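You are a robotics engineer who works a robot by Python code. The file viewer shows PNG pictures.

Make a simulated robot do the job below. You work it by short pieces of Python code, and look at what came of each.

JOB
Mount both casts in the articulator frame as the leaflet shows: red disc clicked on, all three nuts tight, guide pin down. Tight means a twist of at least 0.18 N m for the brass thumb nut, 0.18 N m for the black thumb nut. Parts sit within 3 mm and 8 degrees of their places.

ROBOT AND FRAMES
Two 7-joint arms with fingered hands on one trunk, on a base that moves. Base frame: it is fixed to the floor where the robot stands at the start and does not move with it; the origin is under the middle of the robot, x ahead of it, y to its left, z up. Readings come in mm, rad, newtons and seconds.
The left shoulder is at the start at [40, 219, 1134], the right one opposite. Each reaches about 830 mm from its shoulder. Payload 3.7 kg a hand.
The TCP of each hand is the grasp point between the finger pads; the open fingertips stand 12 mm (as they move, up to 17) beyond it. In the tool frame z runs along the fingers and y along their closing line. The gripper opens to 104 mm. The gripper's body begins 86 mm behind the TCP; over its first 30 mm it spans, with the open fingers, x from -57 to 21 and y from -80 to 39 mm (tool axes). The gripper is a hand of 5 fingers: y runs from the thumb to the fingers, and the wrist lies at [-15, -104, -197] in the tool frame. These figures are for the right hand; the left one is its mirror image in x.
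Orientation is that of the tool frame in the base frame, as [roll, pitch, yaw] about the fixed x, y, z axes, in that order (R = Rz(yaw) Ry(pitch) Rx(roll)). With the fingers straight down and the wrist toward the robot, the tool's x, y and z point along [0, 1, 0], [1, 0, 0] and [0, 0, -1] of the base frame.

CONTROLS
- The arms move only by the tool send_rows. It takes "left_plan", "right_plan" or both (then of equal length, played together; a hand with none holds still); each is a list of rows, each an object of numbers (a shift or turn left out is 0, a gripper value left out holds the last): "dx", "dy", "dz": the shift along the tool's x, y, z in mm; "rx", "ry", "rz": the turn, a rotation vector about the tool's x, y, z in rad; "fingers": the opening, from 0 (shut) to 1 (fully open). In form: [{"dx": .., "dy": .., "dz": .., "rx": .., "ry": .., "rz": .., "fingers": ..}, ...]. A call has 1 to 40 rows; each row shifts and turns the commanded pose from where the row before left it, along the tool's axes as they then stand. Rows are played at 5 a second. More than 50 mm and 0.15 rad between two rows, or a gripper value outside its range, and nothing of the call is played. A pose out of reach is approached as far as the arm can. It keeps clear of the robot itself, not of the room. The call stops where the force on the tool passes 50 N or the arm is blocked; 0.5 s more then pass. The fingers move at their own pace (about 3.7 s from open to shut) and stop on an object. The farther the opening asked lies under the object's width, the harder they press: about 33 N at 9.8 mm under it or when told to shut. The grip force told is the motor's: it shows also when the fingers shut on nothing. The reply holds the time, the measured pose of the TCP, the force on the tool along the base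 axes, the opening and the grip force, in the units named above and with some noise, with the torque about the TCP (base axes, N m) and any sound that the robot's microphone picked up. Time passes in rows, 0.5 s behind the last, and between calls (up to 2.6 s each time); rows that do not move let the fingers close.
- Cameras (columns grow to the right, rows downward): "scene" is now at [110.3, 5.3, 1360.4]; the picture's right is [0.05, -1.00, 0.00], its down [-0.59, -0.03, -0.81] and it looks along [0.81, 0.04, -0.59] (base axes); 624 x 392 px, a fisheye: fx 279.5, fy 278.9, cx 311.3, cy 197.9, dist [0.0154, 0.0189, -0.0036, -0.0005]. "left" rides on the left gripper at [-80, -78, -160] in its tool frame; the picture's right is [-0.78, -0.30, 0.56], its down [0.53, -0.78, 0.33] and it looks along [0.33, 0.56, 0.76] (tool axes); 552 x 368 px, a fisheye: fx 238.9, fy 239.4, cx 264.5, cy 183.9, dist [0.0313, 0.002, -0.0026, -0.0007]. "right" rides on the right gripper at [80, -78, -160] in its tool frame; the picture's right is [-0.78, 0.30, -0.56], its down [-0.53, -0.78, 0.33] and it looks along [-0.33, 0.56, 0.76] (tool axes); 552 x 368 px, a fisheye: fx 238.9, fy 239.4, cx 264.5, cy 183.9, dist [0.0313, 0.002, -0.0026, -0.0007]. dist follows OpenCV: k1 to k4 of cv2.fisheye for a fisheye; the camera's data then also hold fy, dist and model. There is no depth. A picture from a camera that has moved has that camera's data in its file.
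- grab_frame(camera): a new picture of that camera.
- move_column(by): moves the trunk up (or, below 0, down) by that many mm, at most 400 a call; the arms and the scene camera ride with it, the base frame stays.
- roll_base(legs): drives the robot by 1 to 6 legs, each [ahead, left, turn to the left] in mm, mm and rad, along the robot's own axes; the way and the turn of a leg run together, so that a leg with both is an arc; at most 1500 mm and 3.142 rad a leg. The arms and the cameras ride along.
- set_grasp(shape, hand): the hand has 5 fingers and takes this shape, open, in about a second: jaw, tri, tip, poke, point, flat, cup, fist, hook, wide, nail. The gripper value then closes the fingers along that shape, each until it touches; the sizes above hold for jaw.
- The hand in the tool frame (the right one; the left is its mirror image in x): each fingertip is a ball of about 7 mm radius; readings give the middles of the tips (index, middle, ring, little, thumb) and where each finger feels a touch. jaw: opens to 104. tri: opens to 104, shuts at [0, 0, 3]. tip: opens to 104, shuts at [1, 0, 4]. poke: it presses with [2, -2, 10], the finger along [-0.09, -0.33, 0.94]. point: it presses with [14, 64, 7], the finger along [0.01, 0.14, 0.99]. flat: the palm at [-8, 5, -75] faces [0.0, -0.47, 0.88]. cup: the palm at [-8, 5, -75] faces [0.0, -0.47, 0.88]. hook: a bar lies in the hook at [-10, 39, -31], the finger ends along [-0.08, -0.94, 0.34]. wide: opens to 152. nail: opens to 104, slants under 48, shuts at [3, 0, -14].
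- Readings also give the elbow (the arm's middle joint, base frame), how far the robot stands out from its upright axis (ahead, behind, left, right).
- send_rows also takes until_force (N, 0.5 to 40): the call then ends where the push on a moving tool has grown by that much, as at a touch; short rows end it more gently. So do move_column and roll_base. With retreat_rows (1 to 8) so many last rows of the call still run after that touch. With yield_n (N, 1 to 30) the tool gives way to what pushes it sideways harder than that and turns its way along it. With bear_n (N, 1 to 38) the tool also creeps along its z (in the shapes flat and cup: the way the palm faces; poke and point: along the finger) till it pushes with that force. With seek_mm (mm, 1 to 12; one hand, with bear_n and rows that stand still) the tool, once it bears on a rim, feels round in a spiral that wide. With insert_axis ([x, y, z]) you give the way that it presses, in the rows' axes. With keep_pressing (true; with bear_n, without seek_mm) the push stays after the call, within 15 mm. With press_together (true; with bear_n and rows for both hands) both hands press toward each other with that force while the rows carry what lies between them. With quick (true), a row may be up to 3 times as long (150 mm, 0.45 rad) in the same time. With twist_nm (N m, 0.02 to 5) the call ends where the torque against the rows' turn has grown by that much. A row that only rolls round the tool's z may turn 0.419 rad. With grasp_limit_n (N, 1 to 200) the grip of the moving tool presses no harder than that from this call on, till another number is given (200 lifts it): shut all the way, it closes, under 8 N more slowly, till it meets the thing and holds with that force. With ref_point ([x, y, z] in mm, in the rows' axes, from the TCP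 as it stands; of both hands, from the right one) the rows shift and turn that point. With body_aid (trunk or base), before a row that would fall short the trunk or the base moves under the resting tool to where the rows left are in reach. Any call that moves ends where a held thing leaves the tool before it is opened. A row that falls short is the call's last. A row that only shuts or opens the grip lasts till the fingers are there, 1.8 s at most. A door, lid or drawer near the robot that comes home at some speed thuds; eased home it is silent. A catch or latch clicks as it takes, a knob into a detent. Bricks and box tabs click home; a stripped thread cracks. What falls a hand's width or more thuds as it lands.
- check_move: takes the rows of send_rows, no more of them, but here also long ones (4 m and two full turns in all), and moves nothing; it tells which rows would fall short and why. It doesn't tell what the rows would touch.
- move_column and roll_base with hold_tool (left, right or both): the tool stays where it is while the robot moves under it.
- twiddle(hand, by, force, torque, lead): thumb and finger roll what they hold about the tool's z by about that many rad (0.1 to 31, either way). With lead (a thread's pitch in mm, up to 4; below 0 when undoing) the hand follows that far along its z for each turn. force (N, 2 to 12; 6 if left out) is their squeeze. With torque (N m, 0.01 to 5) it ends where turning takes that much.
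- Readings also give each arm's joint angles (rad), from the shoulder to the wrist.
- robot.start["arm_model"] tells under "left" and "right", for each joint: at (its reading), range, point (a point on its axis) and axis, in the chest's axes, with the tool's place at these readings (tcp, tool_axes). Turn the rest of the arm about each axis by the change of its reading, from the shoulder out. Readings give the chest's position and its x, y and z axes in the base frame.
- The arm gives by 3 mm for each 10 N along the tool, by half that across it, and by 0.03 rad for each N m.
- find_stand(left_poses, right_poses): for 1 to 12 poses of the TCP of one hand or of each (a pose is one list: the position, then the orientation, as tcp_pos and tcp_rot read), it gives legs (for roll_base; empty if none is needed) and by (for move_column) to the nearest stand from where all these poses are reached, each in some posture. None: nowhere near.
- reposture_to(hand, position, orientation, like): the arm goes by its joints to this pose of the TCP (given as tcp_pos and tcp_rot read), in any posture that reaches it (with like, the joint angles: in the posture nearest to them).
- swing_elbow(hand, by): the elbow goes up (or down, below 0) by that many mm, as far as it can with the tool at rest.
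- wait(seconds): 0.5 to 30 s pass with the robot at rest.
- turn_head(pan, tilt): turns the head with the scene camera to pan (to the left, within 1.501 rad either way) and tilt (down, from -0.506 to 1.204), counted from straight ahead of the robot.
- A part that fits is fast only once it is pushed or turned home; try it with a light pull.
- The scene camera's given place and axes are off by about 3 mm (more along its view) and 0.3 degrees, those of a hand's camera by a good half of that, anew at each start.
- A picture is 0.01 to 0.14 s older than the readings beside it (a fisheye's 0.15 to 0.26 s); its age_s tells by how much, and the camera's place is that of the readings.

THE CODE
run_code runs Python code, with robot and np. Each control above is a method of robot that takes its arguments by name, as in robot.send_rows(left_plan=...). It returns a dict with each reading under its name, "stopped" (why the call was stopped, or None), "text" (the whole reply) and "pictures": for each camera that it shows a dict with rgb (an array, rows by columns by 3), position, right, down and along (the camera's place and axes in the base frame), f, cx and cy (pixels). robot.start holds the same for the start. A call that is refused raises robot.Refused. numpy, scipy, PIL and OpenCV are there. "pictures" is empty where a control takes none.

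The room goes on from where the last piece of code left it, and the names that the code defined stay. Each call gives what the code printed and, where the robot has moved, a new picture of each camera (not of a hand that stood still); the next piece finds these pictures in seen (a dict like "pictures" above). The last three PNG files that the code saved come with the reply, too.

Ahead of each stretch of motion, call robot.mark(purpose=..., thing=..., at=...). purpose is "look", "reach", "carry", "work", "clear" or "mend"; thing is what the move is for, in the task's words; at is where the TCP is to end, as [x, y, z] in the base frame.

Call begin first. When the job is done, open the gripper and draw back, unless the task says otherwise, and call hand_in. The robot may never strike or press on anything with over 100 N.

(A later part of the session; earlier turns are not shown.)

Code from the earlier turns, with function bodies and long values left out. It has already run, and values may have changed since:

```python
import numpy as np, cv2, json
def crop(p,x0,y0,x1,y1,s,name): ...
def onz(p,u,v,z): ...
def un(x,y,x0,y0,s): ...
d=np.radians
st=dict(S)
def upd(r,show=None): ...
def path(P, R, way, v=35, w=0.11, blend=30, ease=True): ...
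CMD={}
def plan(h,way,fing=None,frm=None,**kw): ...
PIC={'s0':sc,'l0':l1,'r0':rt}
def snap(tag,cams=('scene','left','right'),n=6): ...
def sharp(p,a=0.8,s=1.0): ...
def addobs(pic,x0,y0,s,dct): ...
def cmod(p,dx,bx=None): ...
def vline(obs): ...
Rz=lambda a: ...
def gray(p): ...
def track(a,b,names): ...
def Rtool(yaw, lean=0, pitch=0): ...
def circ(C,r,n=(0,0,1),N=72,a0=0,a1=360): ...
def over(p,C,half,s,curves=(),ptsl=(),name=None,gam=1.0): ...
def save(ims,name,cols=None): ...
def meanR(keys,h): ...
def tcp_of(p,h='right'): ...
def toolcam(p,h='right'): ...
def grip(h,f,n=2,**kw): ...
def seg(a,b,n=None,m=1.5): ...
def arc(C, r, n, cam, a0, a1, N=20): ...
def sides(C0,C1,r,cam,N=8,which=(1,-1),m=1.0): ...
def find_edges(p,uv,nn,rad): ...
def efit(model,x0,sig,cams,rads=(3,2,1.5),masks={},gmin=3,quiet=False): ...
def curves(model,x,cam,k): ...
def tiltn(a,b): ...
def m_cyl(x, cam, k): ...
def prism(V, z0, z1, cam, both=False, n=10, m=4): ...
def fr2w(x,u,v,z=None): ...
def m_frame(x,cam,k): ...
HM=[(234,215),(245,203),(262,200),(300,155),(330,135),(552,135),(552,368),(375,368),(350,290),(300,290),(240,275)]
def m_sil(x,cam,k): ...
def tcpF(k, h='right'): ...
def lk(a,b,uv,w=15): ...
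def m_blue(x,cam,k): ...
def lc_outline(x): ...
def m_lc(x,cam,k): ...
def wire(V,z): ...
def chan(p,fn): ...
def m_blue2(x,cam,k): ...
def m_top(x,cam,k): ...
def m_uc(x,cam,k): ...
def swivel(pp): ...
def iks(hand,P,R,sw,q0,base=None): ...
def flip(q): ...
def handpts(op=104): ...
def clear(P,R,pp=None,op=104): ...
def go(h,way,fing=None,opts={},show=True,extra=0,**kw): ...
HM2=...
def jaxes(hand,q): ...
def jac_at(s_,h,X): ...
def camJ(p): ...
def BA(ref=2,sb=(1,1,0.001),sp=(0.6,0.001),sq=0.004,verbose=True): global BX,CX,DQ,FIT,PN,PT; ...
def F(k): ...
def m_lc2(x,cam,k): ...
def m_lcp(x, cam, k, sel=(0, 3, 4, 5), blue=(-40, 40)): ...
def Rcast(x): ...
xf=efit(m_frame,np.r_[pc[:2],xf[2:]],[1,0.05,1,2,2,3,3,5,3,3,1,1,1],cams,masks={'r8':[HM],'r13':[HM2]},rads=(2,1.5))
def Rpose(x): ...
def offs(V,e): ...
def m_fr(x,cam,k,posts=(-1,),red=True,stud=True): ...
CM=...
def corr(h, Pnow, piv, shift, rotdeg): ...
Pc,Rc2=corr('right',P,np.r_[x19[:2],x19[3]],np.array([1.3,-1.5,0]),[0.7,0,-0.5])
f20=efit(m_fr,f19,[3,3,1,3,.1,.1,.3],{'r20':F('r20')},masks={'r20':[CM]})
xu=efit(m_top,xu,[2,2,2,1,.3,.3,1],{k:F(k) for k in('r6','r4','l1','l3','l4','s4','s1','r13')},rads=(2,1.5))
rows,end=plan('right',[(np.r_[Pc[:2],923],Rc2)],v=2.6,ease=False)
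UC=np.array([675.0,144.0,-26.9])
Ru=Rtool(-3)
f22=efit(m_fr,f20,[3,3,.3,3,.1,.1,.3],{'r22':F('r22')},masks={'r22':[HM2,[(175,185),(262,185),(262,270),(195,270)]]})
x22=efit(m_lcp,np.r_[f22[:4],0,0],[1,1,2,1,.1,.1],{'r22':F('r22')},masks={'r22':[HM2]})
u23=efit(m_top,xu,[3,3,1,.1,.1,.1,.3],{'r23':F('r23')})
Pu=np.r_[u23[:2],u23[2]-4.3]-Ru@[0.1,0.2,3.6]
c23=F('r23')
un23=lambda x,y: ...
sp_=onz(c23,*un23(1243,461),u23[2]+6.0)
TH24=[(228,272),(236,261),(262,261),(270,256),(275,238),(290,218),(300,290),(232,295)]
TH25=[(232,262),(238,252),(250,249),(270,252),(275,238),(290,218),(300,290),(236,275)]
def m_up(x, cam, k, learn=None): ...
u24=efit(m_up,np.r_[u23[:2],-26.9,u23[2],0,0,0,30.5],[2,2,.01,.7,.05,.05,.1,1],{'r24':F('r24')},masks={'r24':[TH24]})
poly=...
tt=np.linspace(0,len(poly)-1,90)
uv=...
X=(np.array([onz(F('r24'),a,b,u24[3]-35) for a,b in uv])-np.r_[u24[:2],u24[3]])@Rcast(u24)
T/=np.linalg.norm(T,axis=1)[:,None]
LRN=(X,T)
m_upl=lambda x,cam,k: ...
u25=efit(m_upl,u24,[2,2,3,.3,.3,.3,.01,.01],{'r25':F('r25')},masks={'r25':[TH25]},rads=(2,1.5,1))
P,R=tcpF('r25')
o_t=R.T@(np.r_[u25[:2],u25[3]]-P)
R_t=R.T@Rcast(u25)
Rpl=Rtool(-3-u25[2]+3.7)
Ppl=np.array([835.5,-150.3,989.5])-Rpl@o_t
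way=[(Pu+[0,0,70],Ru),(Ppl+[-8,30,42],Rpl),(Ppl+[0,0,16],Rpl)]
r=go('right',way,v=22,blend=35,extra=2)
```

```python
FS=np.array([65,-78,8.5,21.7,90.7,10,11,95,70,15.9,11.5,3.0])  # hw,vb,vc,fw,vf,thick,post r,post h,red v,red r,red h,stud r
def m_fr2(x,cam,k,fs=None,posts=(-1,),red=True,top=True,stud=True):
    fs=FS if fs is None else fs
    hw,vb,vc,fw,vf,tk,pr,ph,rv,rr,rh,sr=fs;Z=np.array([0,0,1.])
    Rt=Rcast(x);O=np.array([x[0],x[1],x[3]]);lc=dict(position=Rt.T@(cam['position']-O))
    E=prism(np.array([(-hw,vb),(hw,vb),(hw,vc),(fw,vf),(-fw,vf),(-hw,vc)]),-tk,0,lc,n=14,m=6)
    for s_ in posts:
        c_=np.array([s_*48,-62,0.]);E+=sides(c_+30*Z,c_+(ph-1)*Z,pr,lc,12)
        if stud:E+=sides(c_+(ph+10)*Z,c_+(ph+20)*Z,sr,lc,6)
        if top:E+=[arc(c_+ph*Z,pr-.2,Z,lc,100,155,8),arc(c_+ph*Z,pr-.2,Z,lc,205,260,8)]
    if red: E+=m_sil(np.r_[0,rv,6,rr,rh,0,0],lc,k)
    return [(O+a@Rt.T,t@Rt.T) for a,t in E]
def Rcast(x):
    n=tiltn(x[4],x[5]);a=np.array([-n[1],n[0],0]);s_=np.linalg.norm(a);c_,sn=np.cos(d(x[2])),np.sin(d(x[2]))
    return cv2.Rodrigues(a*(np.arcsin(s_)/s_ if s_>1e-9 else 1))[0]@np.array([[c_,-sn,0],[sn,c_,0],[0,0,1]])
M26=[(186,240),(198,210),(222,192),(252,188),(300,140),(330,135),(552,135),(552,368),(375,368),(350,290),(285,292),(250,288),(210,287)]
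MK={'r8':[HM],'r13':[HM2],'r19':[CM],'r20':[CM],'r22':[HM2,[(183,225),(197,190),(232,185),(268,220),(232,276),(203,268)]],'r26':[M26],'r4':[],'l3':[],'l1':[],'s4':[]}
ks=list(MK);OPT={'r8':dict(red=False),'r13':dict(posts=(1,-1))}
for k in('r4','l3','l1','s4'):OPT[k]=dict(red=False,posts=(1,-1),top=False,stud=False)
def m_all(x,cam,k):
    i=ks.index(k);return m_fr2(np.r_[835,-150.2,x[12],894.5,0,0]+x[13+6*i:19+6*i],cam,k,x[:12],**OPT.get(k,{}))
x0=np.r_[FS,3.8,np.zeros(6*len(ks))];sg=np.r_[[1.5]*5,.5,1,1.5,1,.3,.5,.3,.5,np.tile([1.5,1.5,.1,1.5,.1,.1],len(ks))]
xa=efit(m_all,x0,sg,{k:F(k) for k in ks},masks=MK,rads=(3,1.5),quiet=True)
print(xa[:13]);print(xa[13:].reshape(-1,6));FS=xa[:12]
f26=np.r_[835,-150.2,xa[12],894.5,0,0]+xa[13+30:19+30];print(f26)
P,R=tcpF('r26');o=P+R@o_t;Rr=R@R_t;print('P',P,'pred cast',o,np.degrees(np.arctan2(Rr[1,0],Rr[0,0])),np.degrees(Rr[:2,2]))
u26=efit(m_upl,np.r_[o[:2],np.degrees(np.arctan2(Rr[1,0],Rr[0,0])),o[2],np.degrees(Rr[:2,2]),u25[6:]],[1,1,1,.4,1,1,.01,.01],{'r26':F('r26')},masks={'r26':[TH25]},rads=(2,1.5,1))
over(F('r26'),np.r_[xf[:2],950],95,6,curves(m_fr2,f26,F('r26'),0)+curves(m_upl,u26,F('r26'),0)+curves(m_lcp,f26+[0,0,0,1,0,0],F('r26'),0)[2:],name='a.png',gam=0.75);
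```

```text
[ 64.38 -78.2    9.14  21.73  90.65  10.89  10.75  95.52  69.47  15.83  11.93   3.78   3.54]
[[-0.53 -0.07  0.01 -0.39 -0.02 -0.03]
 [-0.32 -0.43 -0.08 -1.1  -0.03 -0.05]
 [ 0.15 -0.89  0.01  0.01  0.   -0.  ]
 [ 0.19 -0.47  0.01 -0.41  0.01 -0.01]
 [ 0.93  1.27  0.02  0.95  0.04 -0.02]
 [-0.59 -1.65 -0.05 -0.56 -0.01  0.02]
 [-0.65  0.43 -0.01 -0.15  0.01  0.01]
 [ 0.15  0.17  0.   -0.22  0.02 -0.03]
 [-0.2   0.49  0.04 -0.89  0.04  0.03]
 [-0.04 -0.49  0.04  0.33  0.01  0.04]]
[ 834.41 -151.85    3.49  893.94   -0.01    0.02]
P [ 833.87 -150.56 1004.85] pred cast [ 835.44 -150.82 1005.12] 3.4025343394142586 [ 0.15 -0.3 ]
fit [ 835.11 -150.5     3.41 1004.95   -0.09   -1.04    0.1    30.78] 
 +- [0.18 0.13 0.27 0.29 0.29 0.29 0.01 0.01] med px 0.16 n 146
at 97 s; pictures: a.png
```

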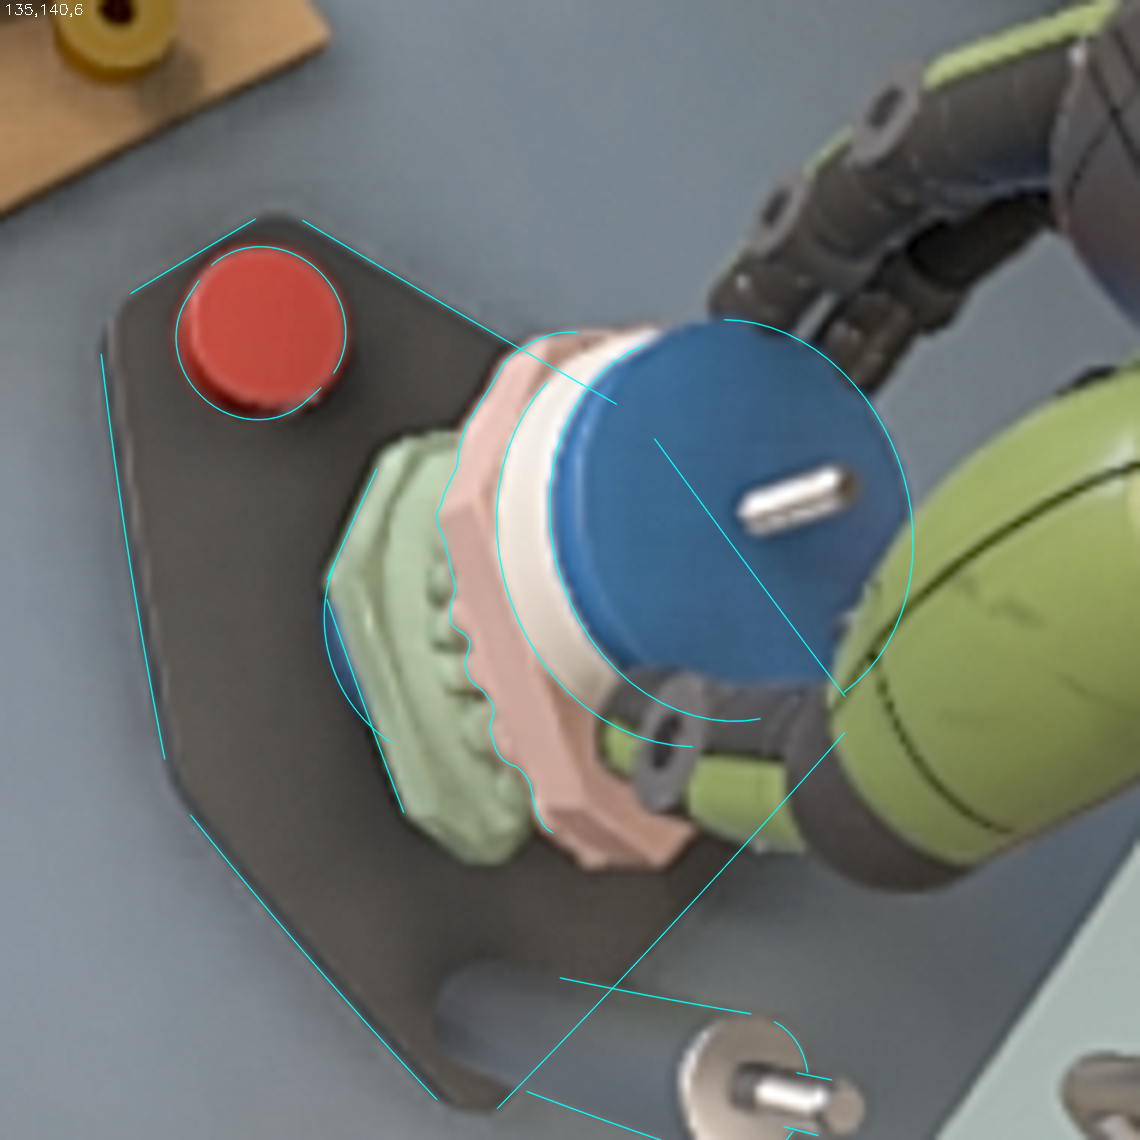

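```python
Pc,Rc2=corr('right',P,np.r_[u26[:2],u26[3]],np.array([-0.7,-1.2,0]),[-0.8,0,0.0])
r=go('right',[(Pc-[0,0,6],Rc2),(Pc-[0,0,19],Rc2)],v=1.5,blend=2,opts=dict(until_force=4),extra=2)
r=upd(robot.wait(seconds=0.5));print(r['right_mean force'],Pc)
snap('27',('right',))
f27=efit(m_fr2,f26,[2,2,.2,2,.1,.1],{'r27':F('r27')},masks={'r27':[M26]})
P,R=tcpF('r27');o=P+R@o_t;print(P,o)
u27=efit(m_upl,np.r_[o[:2],3.5,o[2],0,0,u25[6:]],[1,1,1,.5,1,1,.01,.01],{'r27':F('r27')},masks={'r27':[TH25]},rads=(2,1.5,1))
print('rel',u27[:4]-f27[:4])
over(F('r27'),np.r_[xf[:2],950],110,5.5,curves(m_fr2,f27,F('r27'),0)+curves(m_upl,u27,F('r27'),0),name='a.png',gam=0.75);
```

```text
time: 101.0
right_tcp_pos: [833.4, -150.6, 988.2]
right_tcp_rot: [-3.138, 0.008, 2.081]
right_wrist_force: [0.4, 0.2, -0.1]
right_torque: [0.03, 0.01, -0.03]
right_opening: 41.1
right_grasp_force: 27.9
right_shape: tri
right_fingertips: [[8.8, 30.2, 4.2], [-8.1, 31.4, 4.5], [-25.2, -3.8, -65.0], [-36.6, -6.3, -69.5], [1.7, -32.0, 2.3]]
right_touch: [[8.0, 26.2, 3.4], [-6.3, 27.1, 4.5], -, -, [0.8, -27.2, 4.0]]
right_joint angles: [1.464, 0.771, -1.4, 1.257, 1.496, -0.995, -0.061]
right_elbow: [472.3, -324.4, 1171.7]
right joints allow a turn about the tool's z of: [2.269, -0.873]
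robot x, y, heading: [204.3, 106.7, -0.013]
chest position: [206.3, 106.7, 1192.0]
stopped in row 16 (right hand): the force on the tool changed by as much as was asked; the commanded pose now lies on the row's line, as far along as the tool got
15 rows; err [0.17 0.64 1.97] [ 0.3  -0.04  0.54] stopped: stopped in row 16 (right hand): the force on the tool changed by as much as was asked; the commanded pose now lies on the row's line, as far along as the tool got
[-0.17, 0.54, 0.15] [ 833.23 -151.24 1005.23]
fit [ 834.87 -150.25    3.52  894.21   -0.05    0.02] 
 +- [0.1  0.08 0.08 0.22 0.07 0.09] med px 0.12 n 177
[ 833.25 -149.8   988.18] [ 834.82 -150.04  988.45]
fit [ 834.97 -150.11    3.98  988.18   -0.38   -0.34    0.1    30.78] 
 +- [0.2  0.13 0.28 0.34 0.32 0.3  0.01 0.01] med px 0.21 n 146
rel [ 0.1   0.14  0.46 93.97]
at 101 s; pictures: scene, right, a.png
```

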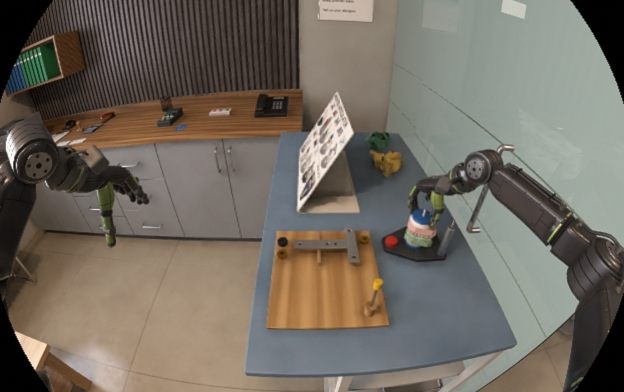

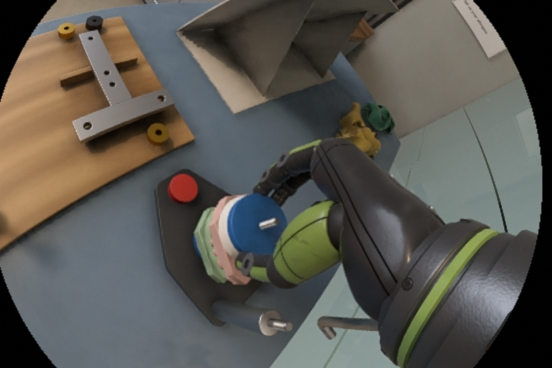

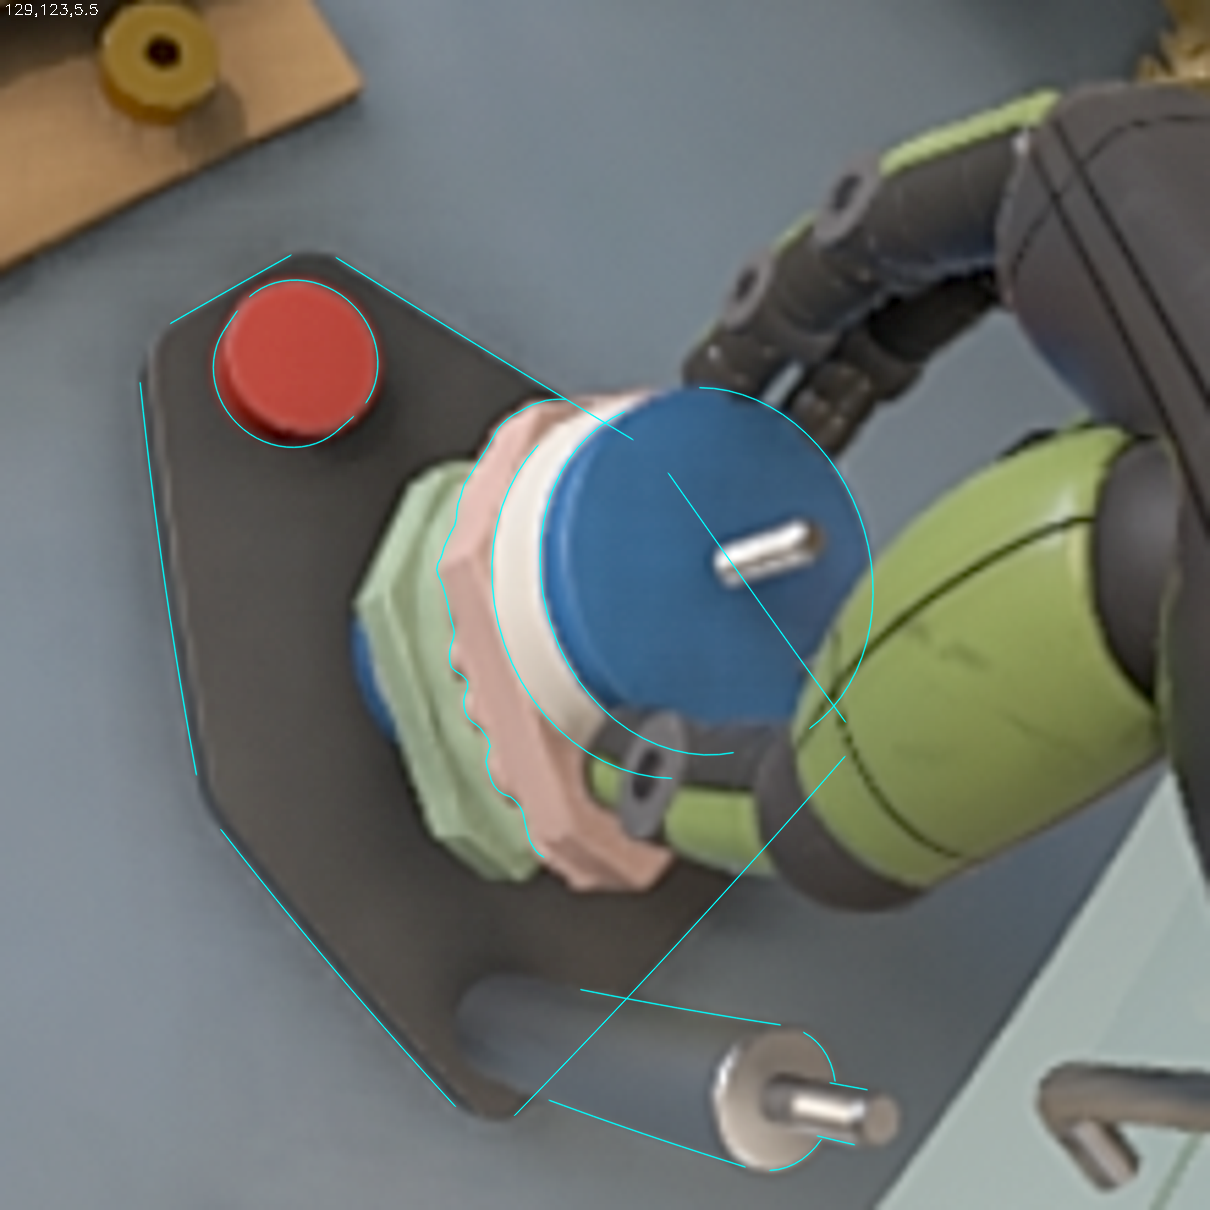

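```python
robot.mark(purpose='clear',thing='pink upper cast',at=[833,-151,1035])
CMD['right']=(np.r_[Pc[:2],988.0],Rc2)
r=grip('right',0.6,n=1)
assert st['right_opening']>58
r=go('right',[(np.r_[Pc[:2],1036],Rc2)],v=16,extra=1,show=False)
snap('28',('right',))
M28=[(178,240),(186,215),(222,200),(252,188),(262,160),(300,140),(330,135),(552,135),(552,368),(375,368),(350,290),(285,292),(240,293),(200,287)]
TH28=[(228,275),(236,261),(262,261),(270,256),(275,238),(290,218),(300,290),(232,295)]
f28=efit(m_fr2,f27,[2,2,.2,2,.1,.1],{'r28':F('r28')},masks={'r28':[M28]})
u28=efit(m_up,np.r_[f28[:3],f28[3]+94,0,0,u25[6:]],[1,1,.01,.5,.2,.2,.05,.05],{'r28':F('r28')},masks={'r28':[TH28]},rads=(2,1.5,1))
print('rel',u28[:4]-f28[:4])
TS=np.array([63.5,-75.5,-48.5,13.5,84,8.,4.2,3.9])
def m_T(x,cam,k,ts=None,holes='abcdf'):
    hw,v0,v1,sw,v2,tk,r1,r2=TS if ts is None else ts;Z=np.array([0,0,1.])
    Rt=Rcast(x);O=np.array([x[0],x[1],x[3]]);lc=dict(position=Rt.T@(cam['position']-O))
    V=np.array([(-hw,v0),(hw,v0),(hw,v1),(sw,v1),(sw,v2),(-sw,v2),(-sw,v1),(-hw,v1)]);E=[]
    for i,n in enumerate((24,6,10,24,6,24,10,6)):E.append(seg([*V[i],0],[*V[(i+1)%8],0],n,2))
    HH={'a':(48,-62,r1),'b':(-48,-62,r1),'c':(0,0,r2),'d':(0,-20,r2),'f':(0,70,r2)}
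    for h in holes:E.append(arc(np.r_[HH[h][:2],0.],HH[h][2],Z,lc,-110,110,12))
    return [(O+a@Rt.T,t@Rt.T) for a,t in E]
kt=['r8','r13','r26','r27','r28','l3','r4','r19']
def m_Tall(x,cam,k):
    i=kt.index(k);return m_T(np.r_[x[8:12],0,0]+x[12+6*i:18+6*i],cam,k,x[:8])
xt=efit(m_Tall,np.r_[TS,807.7,90.3,2.9,910.6,np.zeros(6*len(kt))],np.r_[[1.5]*5,.01,.5,.5,2,2,1,2,np.tile([1,1,.1,1,.1,.1],len(kt))],{k:F(k) for k in kt},rads=(3,1.5),quiet=True)
print(xt[:12]);print(xt[12:].reshape(-1,6));TS=xt[:8]
save([over(F('r28'),np.r_[xf[:2],980],70,5.5,curves(m_fr2,f28,F('r28'),0)+curves(m_up,u28,F('r28'),0),[fr2w(f28,0,-20,u28[3]+6),fr2w(f28,0,0,u28[3]+21)]),over(F('r13'),np.r_[xt[8:10],910],77,5,curves(m_Tall,xt,F('r13'),'r13'))],'a.png')
```

```text
time: 103.0
right_tcp_pos: [833.5, -151.0, 988.1]
right_tcp_rot: [-3.138, 0.008, 2.079]
right_wrist_force: [-0.5, -0.4, -0.3]
right_mean force: [-0.17, 0.24, 0.08]
right_torque: [0.0, -0.01, -0.01]
right_opening: 63.7
right_grasp_force: 0.1
right_shape: tri
right_fingertips: [[9.0, 39.2, 3.3], [-8.7, 38.1, 4.6], [-25.3, -5.6, -56.8], [-35.5, -8.6, -63.2], [-0.1, -39.0, 2.9]]
right_joint angles: [1.464, 0.771, -1.4, 1.255, 1.497, -0.995, -0.063]
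right_elbow: [472.3, -324.4, 1171.7]
right joints allow a turn about the tool's z of: [2.269, -0.873]
robot x, y, heading: [204.3, 106.7, -0.013]
chest position: [206.3, 106.7, 1192.0]
5 rows; err [0.27 1.44 0.8 ] [ 0.3  -0.04  0.42] stopped: None
fit [ 835.24 -152.31    3.48  894.79   -0.07    0.  ] 
 +- [0.12 0.09 0.08 0.32 0.08 0.09] med px 0.15 n 177
fit [ 835.04 -152.52    3.48  988.86   -0.01   -0.02    0.1    30.79] 
 +- [0.19 0.11 0.01 0.37 0.19 0.2  0.04 0.05] med px 0.09 n 83
rel [-0.2  -0.21 -0.   94.07]
[ 61.9  -75.05 -48.79  14.23  85.12   8.     4.45   3.45 808.05  90.08   2.89 909.67]
[[-0.24  0.23  0.    0.04 -0.03  0.03]
 [-0.61  0.11 -0.01  0.2  -0.01  0.01]
 [-0.16 -0.6  -0.01 -0.97  0.01 -0.01]
 [ 0.01  0.7   0.01 -0.13 -0.01 -0.01]
 [ 0.68 -1.27 -0.02  0.21 -0.01 -0.02]
 [ 0.16  0.45 -0.04  0.29 -0.01  0.  ]
 [-0.18  0.54  0.06 -0.08 -0.    0.02]
 [ 0.43 -0.21  0.    0.22 -0.03  0.02]]
at 105 s; pictures: scene, right, a.png
```

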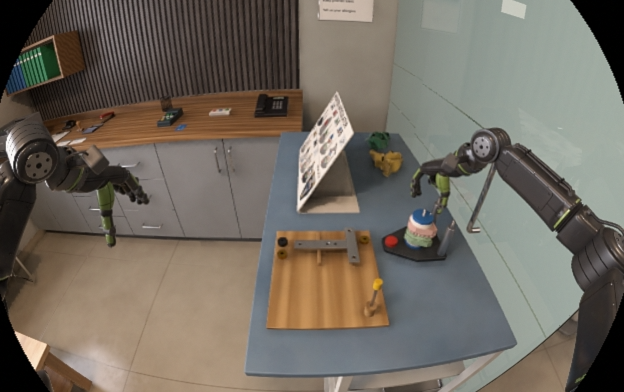

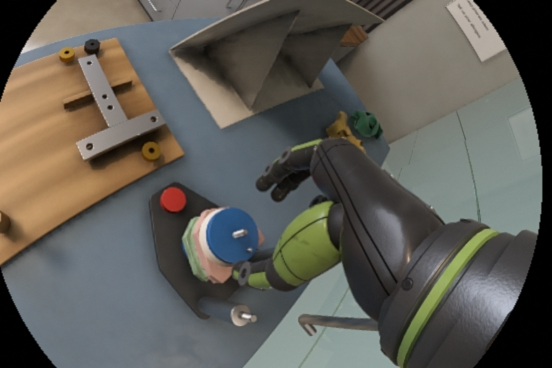

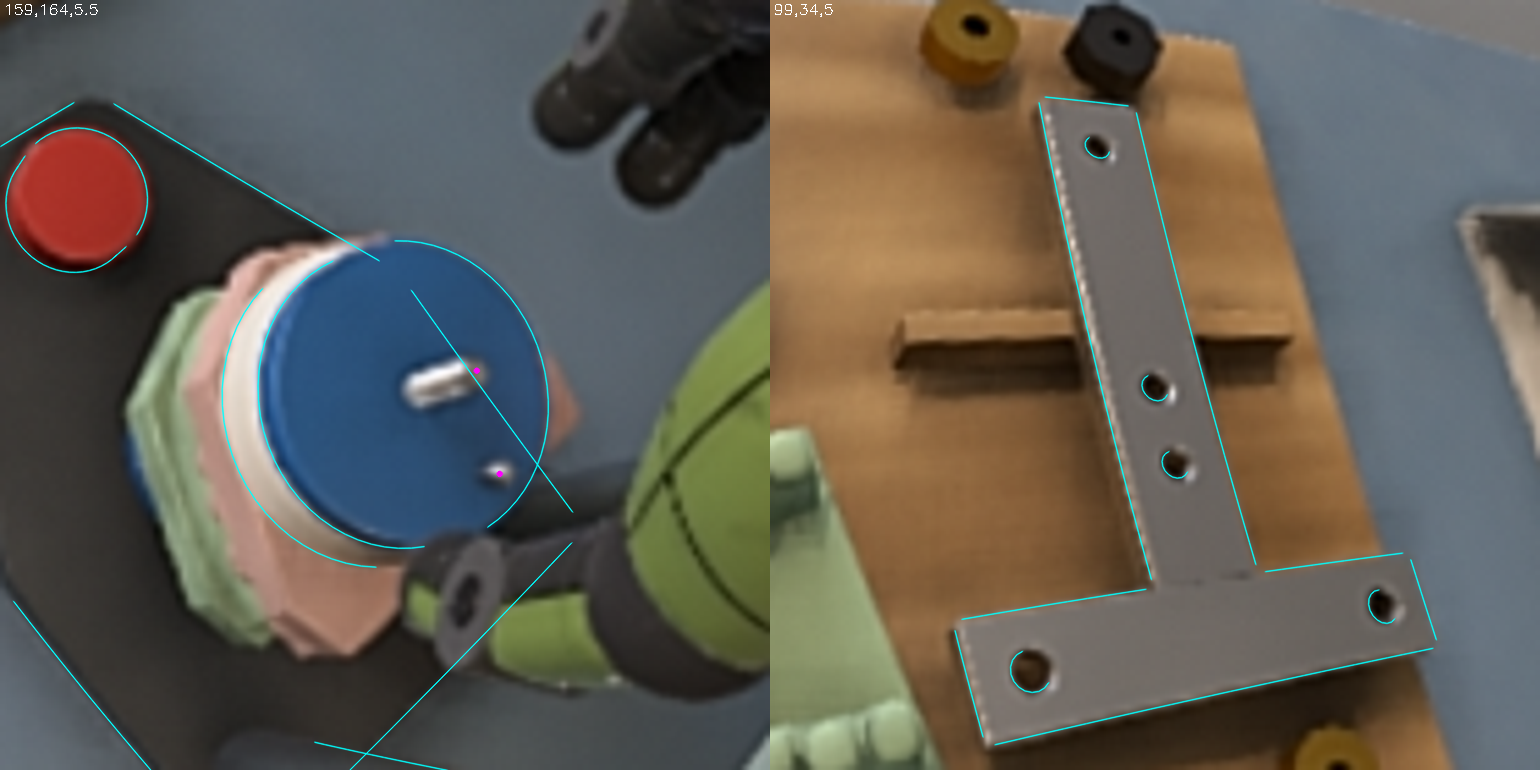

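```python
T0=np.r_[xt[8:12],0,0];RT=Rtool(T0[2]);PT_=fr2w(T0,0,-29.5,T0[3]-3.5)-RT@[0.1,-0.3,3.6]
robot.mark(purpose='reach',thing='T-shaped upper arm',at=[float(x) for x in PT_])
r=go('right',[((822,-40,1030),Rtool(17)),(PT_+[0,0,70],RT),(PT_+[0,0,32],RT)],fing=0.38,v=28,blend=50,extra=2)
snap('29',('right',))
HM3=[(232,262),(238,250),(250,249),(270,252),(275,238),(285,222),(262,200),(252,198),(262,175),(300,140),(330,135),(552,135),(552,368),(375,368),(350,290),(285,292),(236,275)]
t29=efit(m_T,T0,[3,3,.5,2,.2,.2],{'r29':F('r29')},masks={'r29':[HM3]})
P,R=tcpF('r29');print(P,CMD['right'][0])
over(F('r29'),fr2w(T0,0,0,910),115,5,curves(m_T,t29,F('r29'),0),name='a.png');
```

```text
time: 107.4
right_tcp_pos: [806.9, 60.7, 943.3]
right_tcp_rot: [-3.139, -0.003, 1.629]
right_wrist_force: [-0.6, 0.1, 0.7]
right_mean force: [0.22, -0.15, 0.33]
right_torque: [-0.03, 0.02, 0.0]
right_opening: 40.1
right_grasp_force: 0.1
right_shape: tri
right_fingertips: [[8.6, 26.4, 4.4], [-9.5, 27.1, 3.9], [-24.4, -6.8, -55.2], [-36.7, -8.6, -61.3], [0.4, -27.6, 2.4]]
right_joint angles: [1.461, 0.347, -1.569, 1.415, 0.901, -1.19, 1.124]
right_elbow: [539.2, -208.4, 1158.5]
right joints allow a turn about the tool's z of: [1.396, -1.571]
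robot x, y, heading: [204.3, 106.7, -0.013]
chest position: [205.6, 108.1, 1192.8]
12 rows; err [-2.95  0.16  1.53] [0.16 0.16 0.44] stopped: None
fit [809.42  89.94   2.95 908.85   0.02   0.01] 
 +- [0.11 0.11 0.09 0.25 0.17 0.18] med px 0.1 n 121
[808.43  59.96 942.76] [809.85  60.54 941.77]
at 107 s; pictures: scene, right, a.png
```

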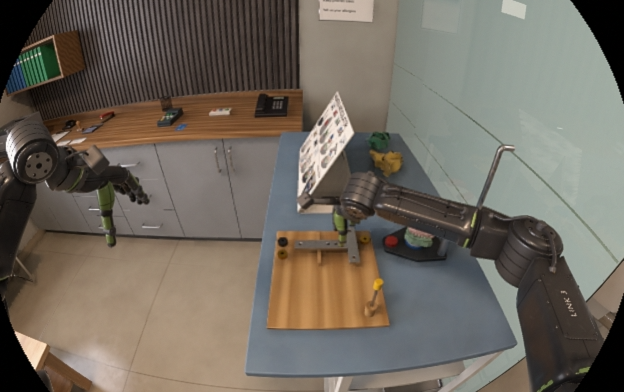

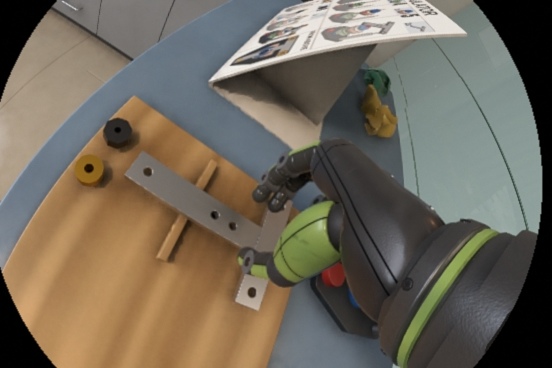

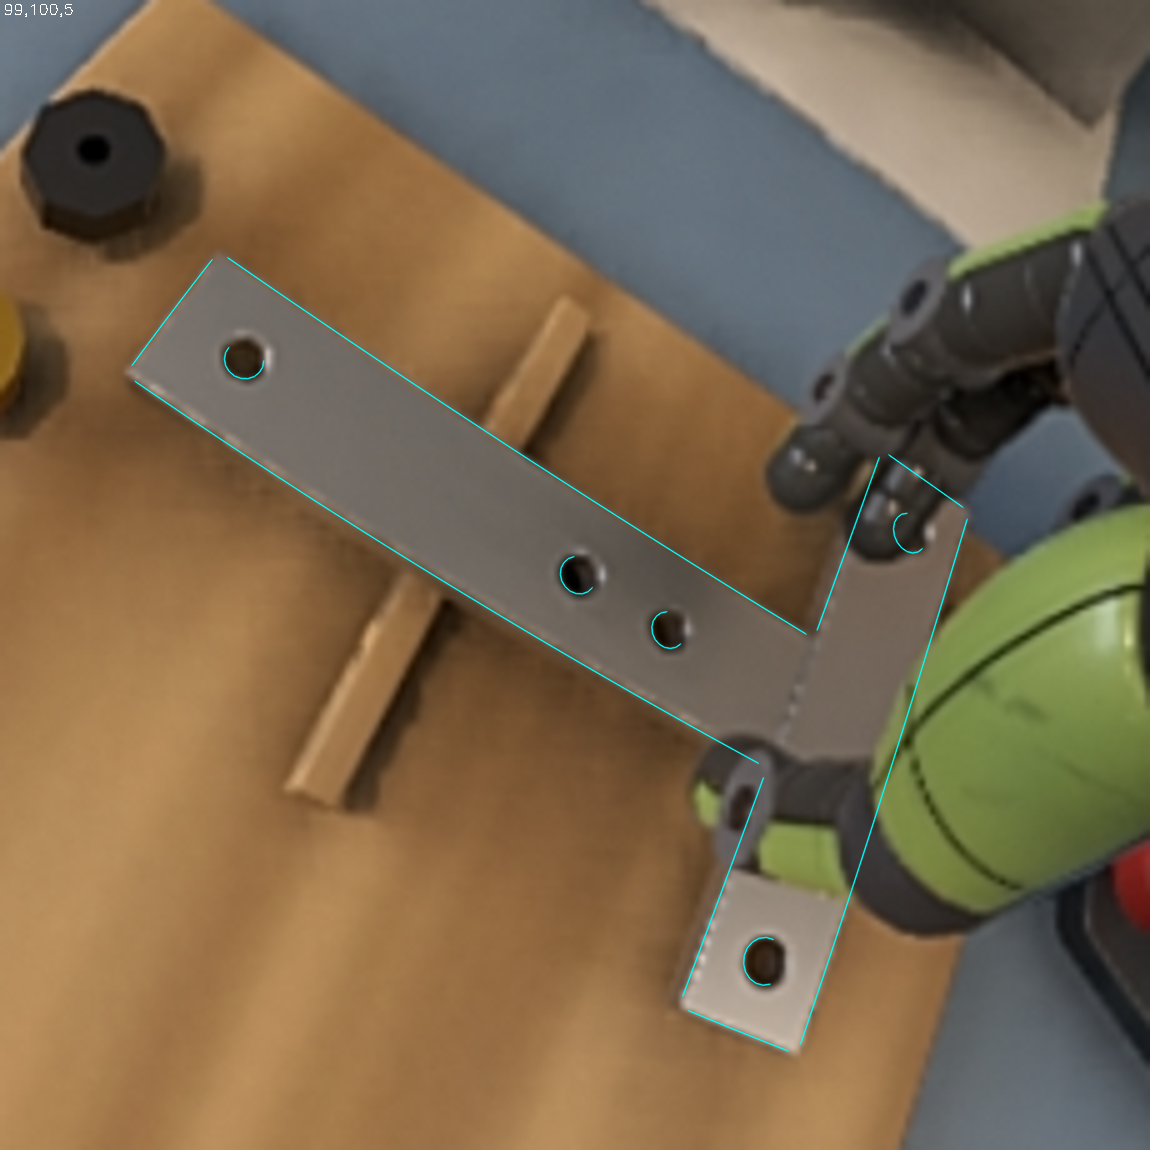

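```python
CMD['right']=(P,RT);PT_=fr2w(t29,0,-29.0,t29[3]-4.0)-RT@[0.1,-0.2,3.6]
r=go('right',[(PT_,RT)],v=8,opts=dict(until_force=3),extra=2)
if r['stopped'] is None:
    snap('30',('right',))
    t30=efit(m_T,t29,[3,3,.5,2,.2,.2],{'r30':F('r30')},masks={'r30':[HM3]})
    P,R=tcpF('r30');print(R.T@(np.r_[t30[:2],t30[3]]-P))
    r=grip('right',0.0,n=4,grasp_limit_n=28)
    snap('31',('right',))
    t31=efit(m_T,t30,[3,3,2,2,2,2],{'r31':F('r31')},masks={'r31':[HM3]})
    P,R=tcpF('r31');print(R.T@(np.r_[t31[:2],t31[3]]-P))
    over(F('r31'),fr2w(T0,0,0,910),115,5,curves(m_T,t31,F('r31'),0),name='a.png');
```

```text
time: 109.5
right_tcp_pos: [810.0, 62.6, 909.8]
right_tcp_rot: [-3.14, -0.004, 1.631]
right_wrist_force: [0.2, 0.6, 0.9]
right_mean force: [-0.2, -0.02, 0.02]
right_torque: [0.01, 0.02, 0.01]
right_opening: 40.1
right_grasp_force: 0.1
right_shape: tri
right_fingertips: [[8.6, 26.4, 4.4], [-9.5, 27.1, 3.9], [-24.4, -6.8, -55.2], [-36.7, -8.6, -61.3], [0.4, -27.6, 2.4]]
right_joint angles: [1.415, 0.325, -1.606, 1.37, 0.859, -1.129, 1.147]
right_elbow: [539.5, -199.0, 1142.7]
right joints allow a turn about the tool's z of: [1.396, -1.571]
robot x, y, heading: [204.3, 106.7, -0.013]
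chest position: [205.6, 108.0, 1192.7]
7 rows; err [-1.12  1.71  1.35] [0.22 0.1  0.56] stopped: None
fit [809.87  89.81   2.93 908.87   0.11   0.1 ] 
 +- [0.1  0.11 0.09 0.2  0.17 0.17] med px 0.16 n 116
[26.55 -0.19  0.2 ]
time: 111.8
right_tcp_pos: [810.2, 62.6, 909.4]
right_tcp_rot: [-3.139, -0.004, 1.632]
right_wrist_force: [-0.5, 0.1, -0.8]
right_mean force: [0.0, -0.06, 0.18]
right_torque: [-0.03, -0.03, -0.01]
right_opening: 21.3
right_grasp_force: 27.7
right_shape: tri
right_fingertips: [[9.2, 16.7, 3.4], [-7.3, 17.8, 2.9], [-25.5, -5.9, -64.9], [-37.0, -7.4, -69.7], [0.9, -19.1, 3.0]]
right_touch: [[8.8, 12.7, 3.5], [-7.4, 12.9, 3.1], -, -, [0.5, -15.3, 3.5]]
right_joint angles: [1.414, 0.325, -1.607, 1.37, 0.857, -1.129, 1.147]
right_elbow: [541.1, -202.9, 1145.3]
right joints allow a turn about the tool's z of: [1.396, -1.571]
robot x, y, heading: [204.3, 106.7, -0.013]
chest position: [205.7, 108.0, 1192.7]
fit [810.21  90.68   3.65 908.82   0.36   0.34] 
 +- [0.12 0.12 0.15 0.22 0.34 0.36] med px 0.18 n 114
[27.4   0.03 -0.23]
at 112 s; pictures: scene, right, a.png
```

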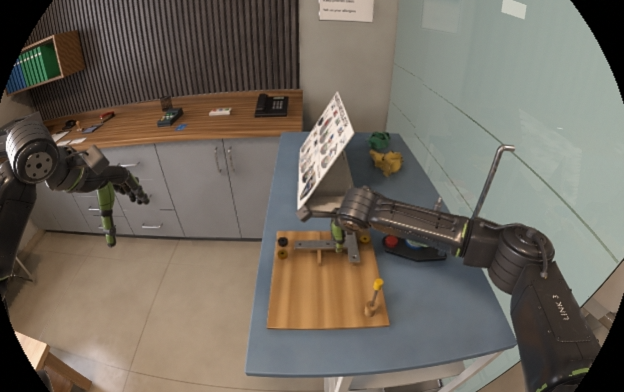

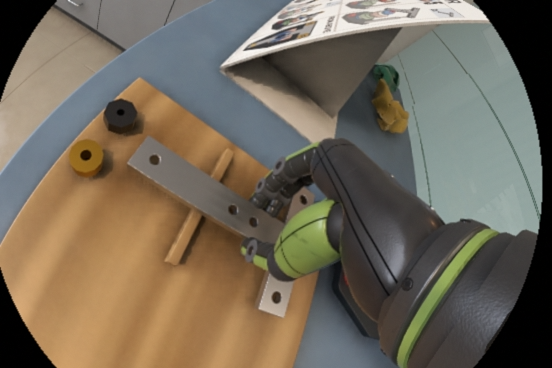

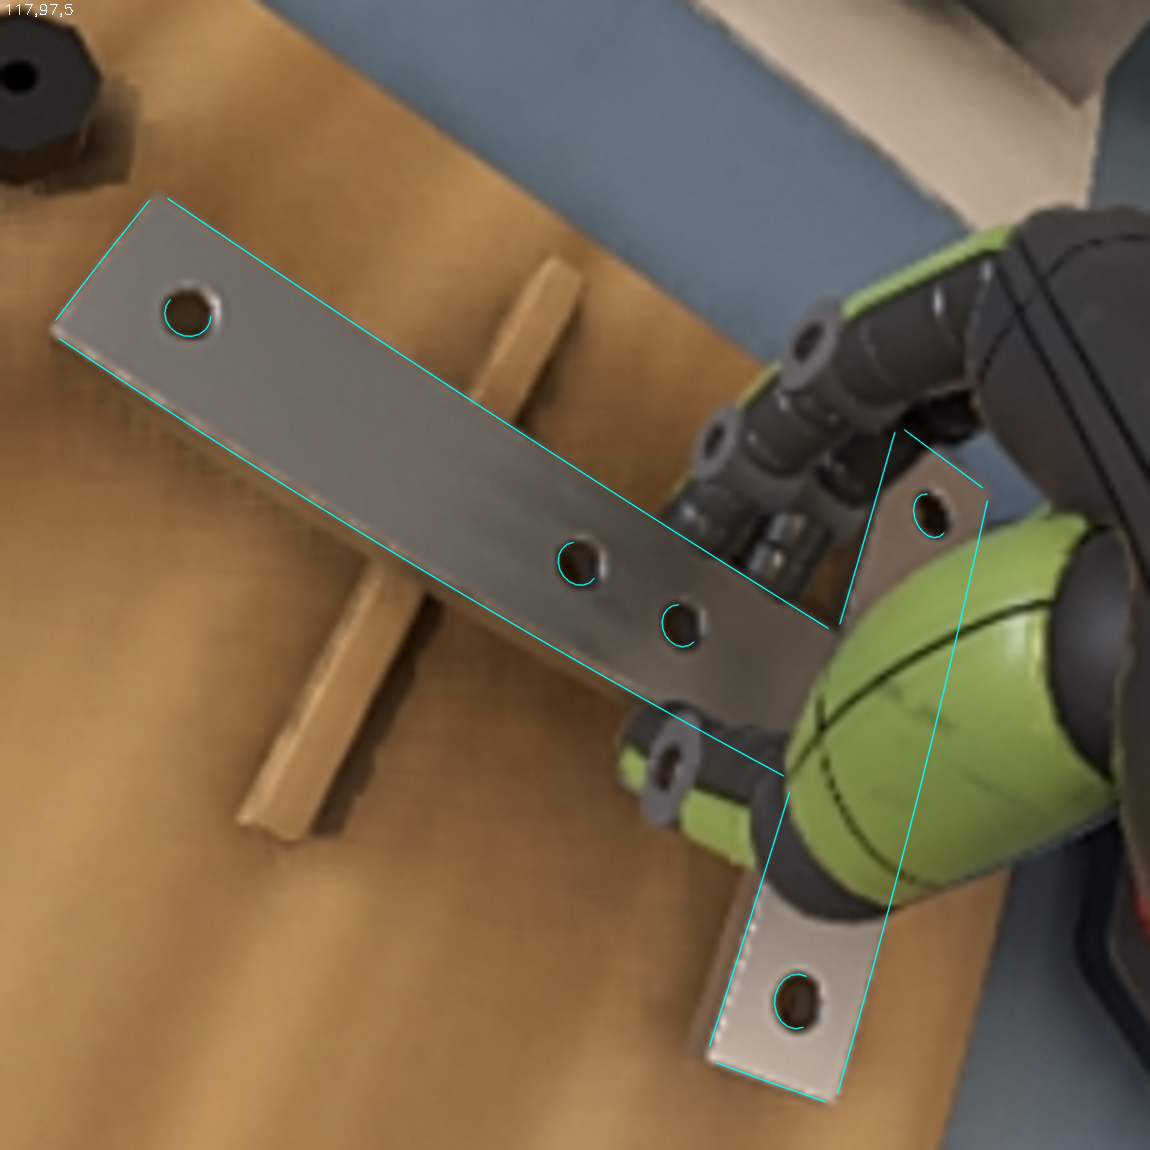

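```python
o_t=R.T@(np.r_[t31[:2],t31[3]]-P);R_t=R.T@Rcast(t31)
Rpl=Rtool(T0[2]-t31[2]+3.5);Ph=np.array([835.2,-151.2,1031])-Rpl@o_t
robot.mark(purpose='carry',thing='T-shaped upper arm',at=[float(Ph[0]),float(Ph[1]),999.0])
r=go('right',[(PT_+[0,0,50],RT),(np.r_[818,-30,1052],Rpl),(Ph+[0,10,18],Rpl),(Ph,Rpl)],v=22,blend=45,extra=2)
snap('32',('right','scene'))
def yawof(R): return np.degrees(np.arctan2(R[1,0],R[0,0]))
def predT(k):
    P,R=tcpF(k);o=P+R@o_t;Rr=R@R_t;return np.r_[o[:2],yawof(Rr),o[2],np.degrees(Rr[:2,2])]
print(predT('r32'))
t32=efit(m_T,predT('r32'),[2,2,2,1,3,3],{'r32':F('r32')},masks={'r32':[HM3]})
MT=[(124,163),(146,134),(252,200),(262,175),(300,140),(330,135),(552,135),(552,368),(375,368),(350,290),(296,285),(286,320),(254,311),(266,278),(240,256),(238,236)]
f32=efit(m_fr2,f28,[2,2,.2,2,.1,.1],{'r32':F('r32')},masks={'r32':[MT]})
over(F('r32'),np.r_[835,-151,1000],115,5.5,curves(m_T,t32,F('r32'),0)+curves(m_fr2,f32,F('r32'),0),name='a.png',gam=0.8);
```

```text
time: 115.8
right_tcp_pos: [836.6, -176.5, 1028.9]
right_tcp_rot: [-3.138, -0.004, 1.632]
right_wrist_force: [0.0, -0.3, -2.3]
right_mean force: [0.05, 0.19, -0.98]
right_torque: [-0.04, -0.04, 0.0]
right_opening: 20.1
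right_grasp_force: 28.3
right_shape: tri
right_fingertips: [[9.3, 17.8, 3.4], [-8.0, 16.4, 3.2], [-24.6, -3.9, -65.1], [-36.8, -4.8, -70.1], [0.9, -19.1, 3.0]]
right_touch: [[8.4, 13.9, 3.7], [-8.8, 12.6, 2.7], -, -, [1.3, -14.6, 3.1]]
right_joint angles: [1.569, 0.799, -1.452, 1.351, 1.236, -1.112, 0.531]
right_elbow: [470.6, -327.9, 1197.3]
right joints allow a turn about the tool's z of: [1.745, -1.222]
robot x, y, heading: [204.3, 106.7, -0.013]
chest position: [205.0, 107.3, 1192.6]
18 rows; err [ 0.12  2.07 -1.87] [0.22 0.22 0.76] stopped: None
[ 836.56 -149.85    3.59 1028.96    0.39    0.26]
fit [ 837.71 -150.03    1.11 1027.87    0.67    1.49] 
 +- [0.13 0.14 0.18 0.25 0.35 0.43] med px 0.23 n 114
fit [ 836.4  -151.2     3.44  893.34    0.03    0.04] 
 +- [0.11 0.1  0.09 0.44 0.08 0.1 ] med px 0.21 n 163
at 116 s; pictures: scene, right, a.png
```

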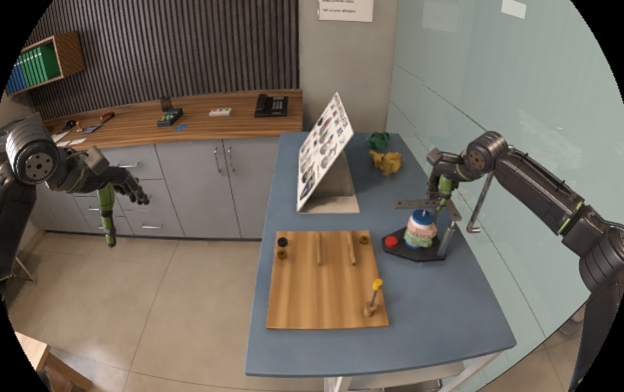

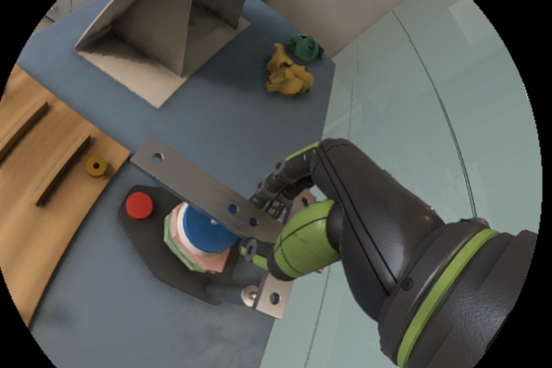

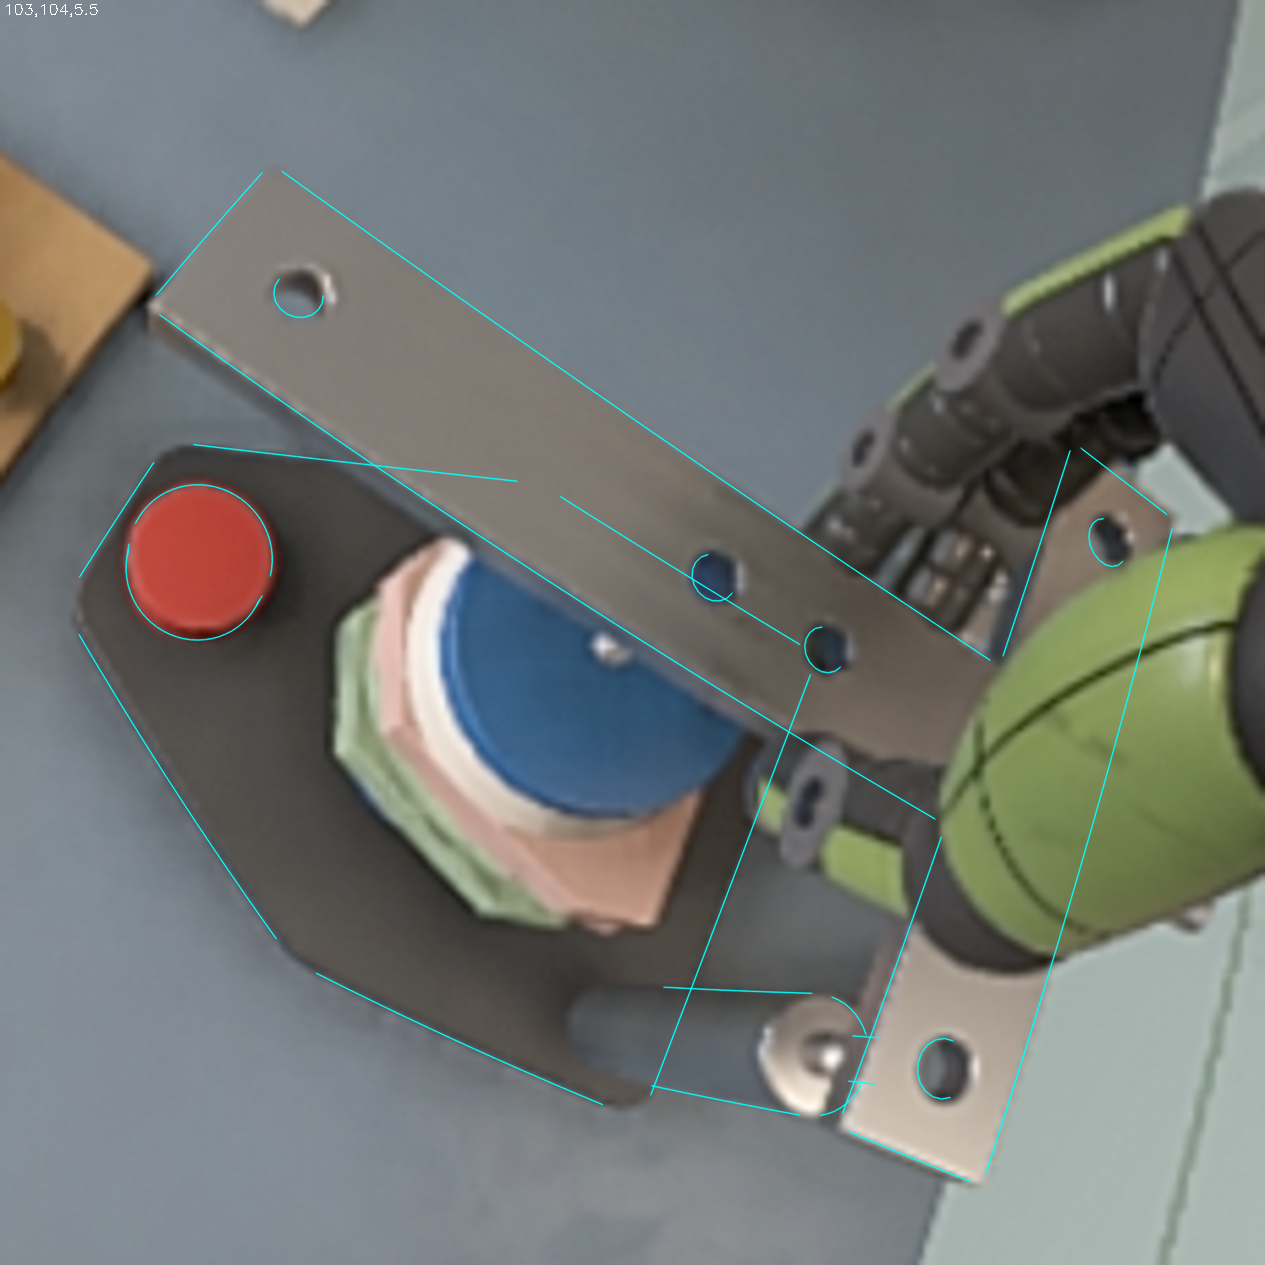

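```python
def m_T2(x,cam,k):
    hw,v0,v1,sw,v2,tk=62,-75,-49,14,85,8.;Z=np.array([0,0,1.])
    Rt=Rcast(x);O=np.array([x[0],x[1],x[3]]);lc=dict(position=Rt.T@(cam['position']-O))
    V=np.array([(-hw,v0),(hw,v0),(hw,v1),(sw,v1),(sw,v2),(-sw,v2),(-sw,v1),(-hw,v1)]);E=[]
    for i,n in enumerate((24,6,10,24,6,24,10,6)):
        a,b=V[i],V[(i+1)%8];nr=np.array([b[1]-a[1],a[0]-b[0]]);z=-tk+.3 if nr@(lc['position'][:2]-a)>0 else -0.3
        E.append(seg([*a,z],[*b,z],n,2))
    return [(O+a@Rt.T,t@Rt.T) for a,t in E]
def m_fu(x,cam,k): return m_fr2(x,cam,k,stud=False,top=False)+m_up(np.r_[x[:3],x[3]+94,0,0,u25[6:]],cam,k)+[arc(fr2w(x,-48,-62,x[3]+FS[7]),FS[6]-.4,(0,0,1),cam,-80,80,14)]
HOL=np.array([(48,-62,0),(-48,-62,0),(0,0,0),(0,-20,0),(0,70,0)],float)
def holes(x,dz=0): return np.r_[x[:2],x[3]]+(HOL+[0,0,dz])@Rcast(x).T
s31=efit(m_T2,t31,[2,2,2,1,.1,.1],{'r31':F('r31')},masks={'r31':[HM3]},rads=(1.5,1))
s30=efit(m_T2,t30,[2,2,2,1,2,2],{'r30':F('r30')},masks={'r30':[HM3]},rads=(1.5,1))
s32=efit(m_T2,t32,[2,2,2,1,2,2],{'r32':F('r32')},masks={'r32':[HM3]},rads=(1.5,1))
MT=[(124,166),(146,134),(252,200),(262,175),(300,140),(330,135),(552,135),(552,368),(375,368),(350,290),(296,285),(286,320),(251,311),(262,278),(238,256),(236,238)]
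g32=efit(m_fu,f32,[2,2,.2,2,.1,.1],{'r32':F('r32')},masks={'r32':[MT]},rads=(2,1.2))
ims=[]
for k,x in(('r30',s30),('r32',s32)):
    for i in range(5): ims.append(over(F(k),holes(x)[i],12,13,[circ(holes(x)[i],5.3 if i<2 else 4.5)],[holes(x)[i]]))
save(ims,'a.png',5)
over(F('r32'),np.r_[835,-151,1000],115,5.5,curves(m_T2,s32,F('r32'),0)+curves(m_fu,g32,F('r32'),0),name='b.png',gam=0.8);
```

```text
fit [810.47  90.72   3.8  909.19   0.36   0.31] 
 +- [0.16 0.14 0.13 0.26 0.1  0.1 ] med px 0.15 n 61
fit [810.01  89.49   3.57 909.4    0.33  -1.  ] 
 +- [0.2  0.21 0.22 0.34 0.51 0.46] med px 0.1 n 68
fit [ 838.   -150.78    1.9  1028.07    0.73    0.06] 
 +- [0.2  0.32 0.23 0.36 0.56 0.55] med px 0.13 n 67
fit [ 836.21 -151.34    3.45  893.68    0.14    0.05] 
 +- [0.09 0.08 0.08 0.33 0.09 0.1 ] med px 0.22 n 212
at 116 s; pictures: a.png, b.png
```

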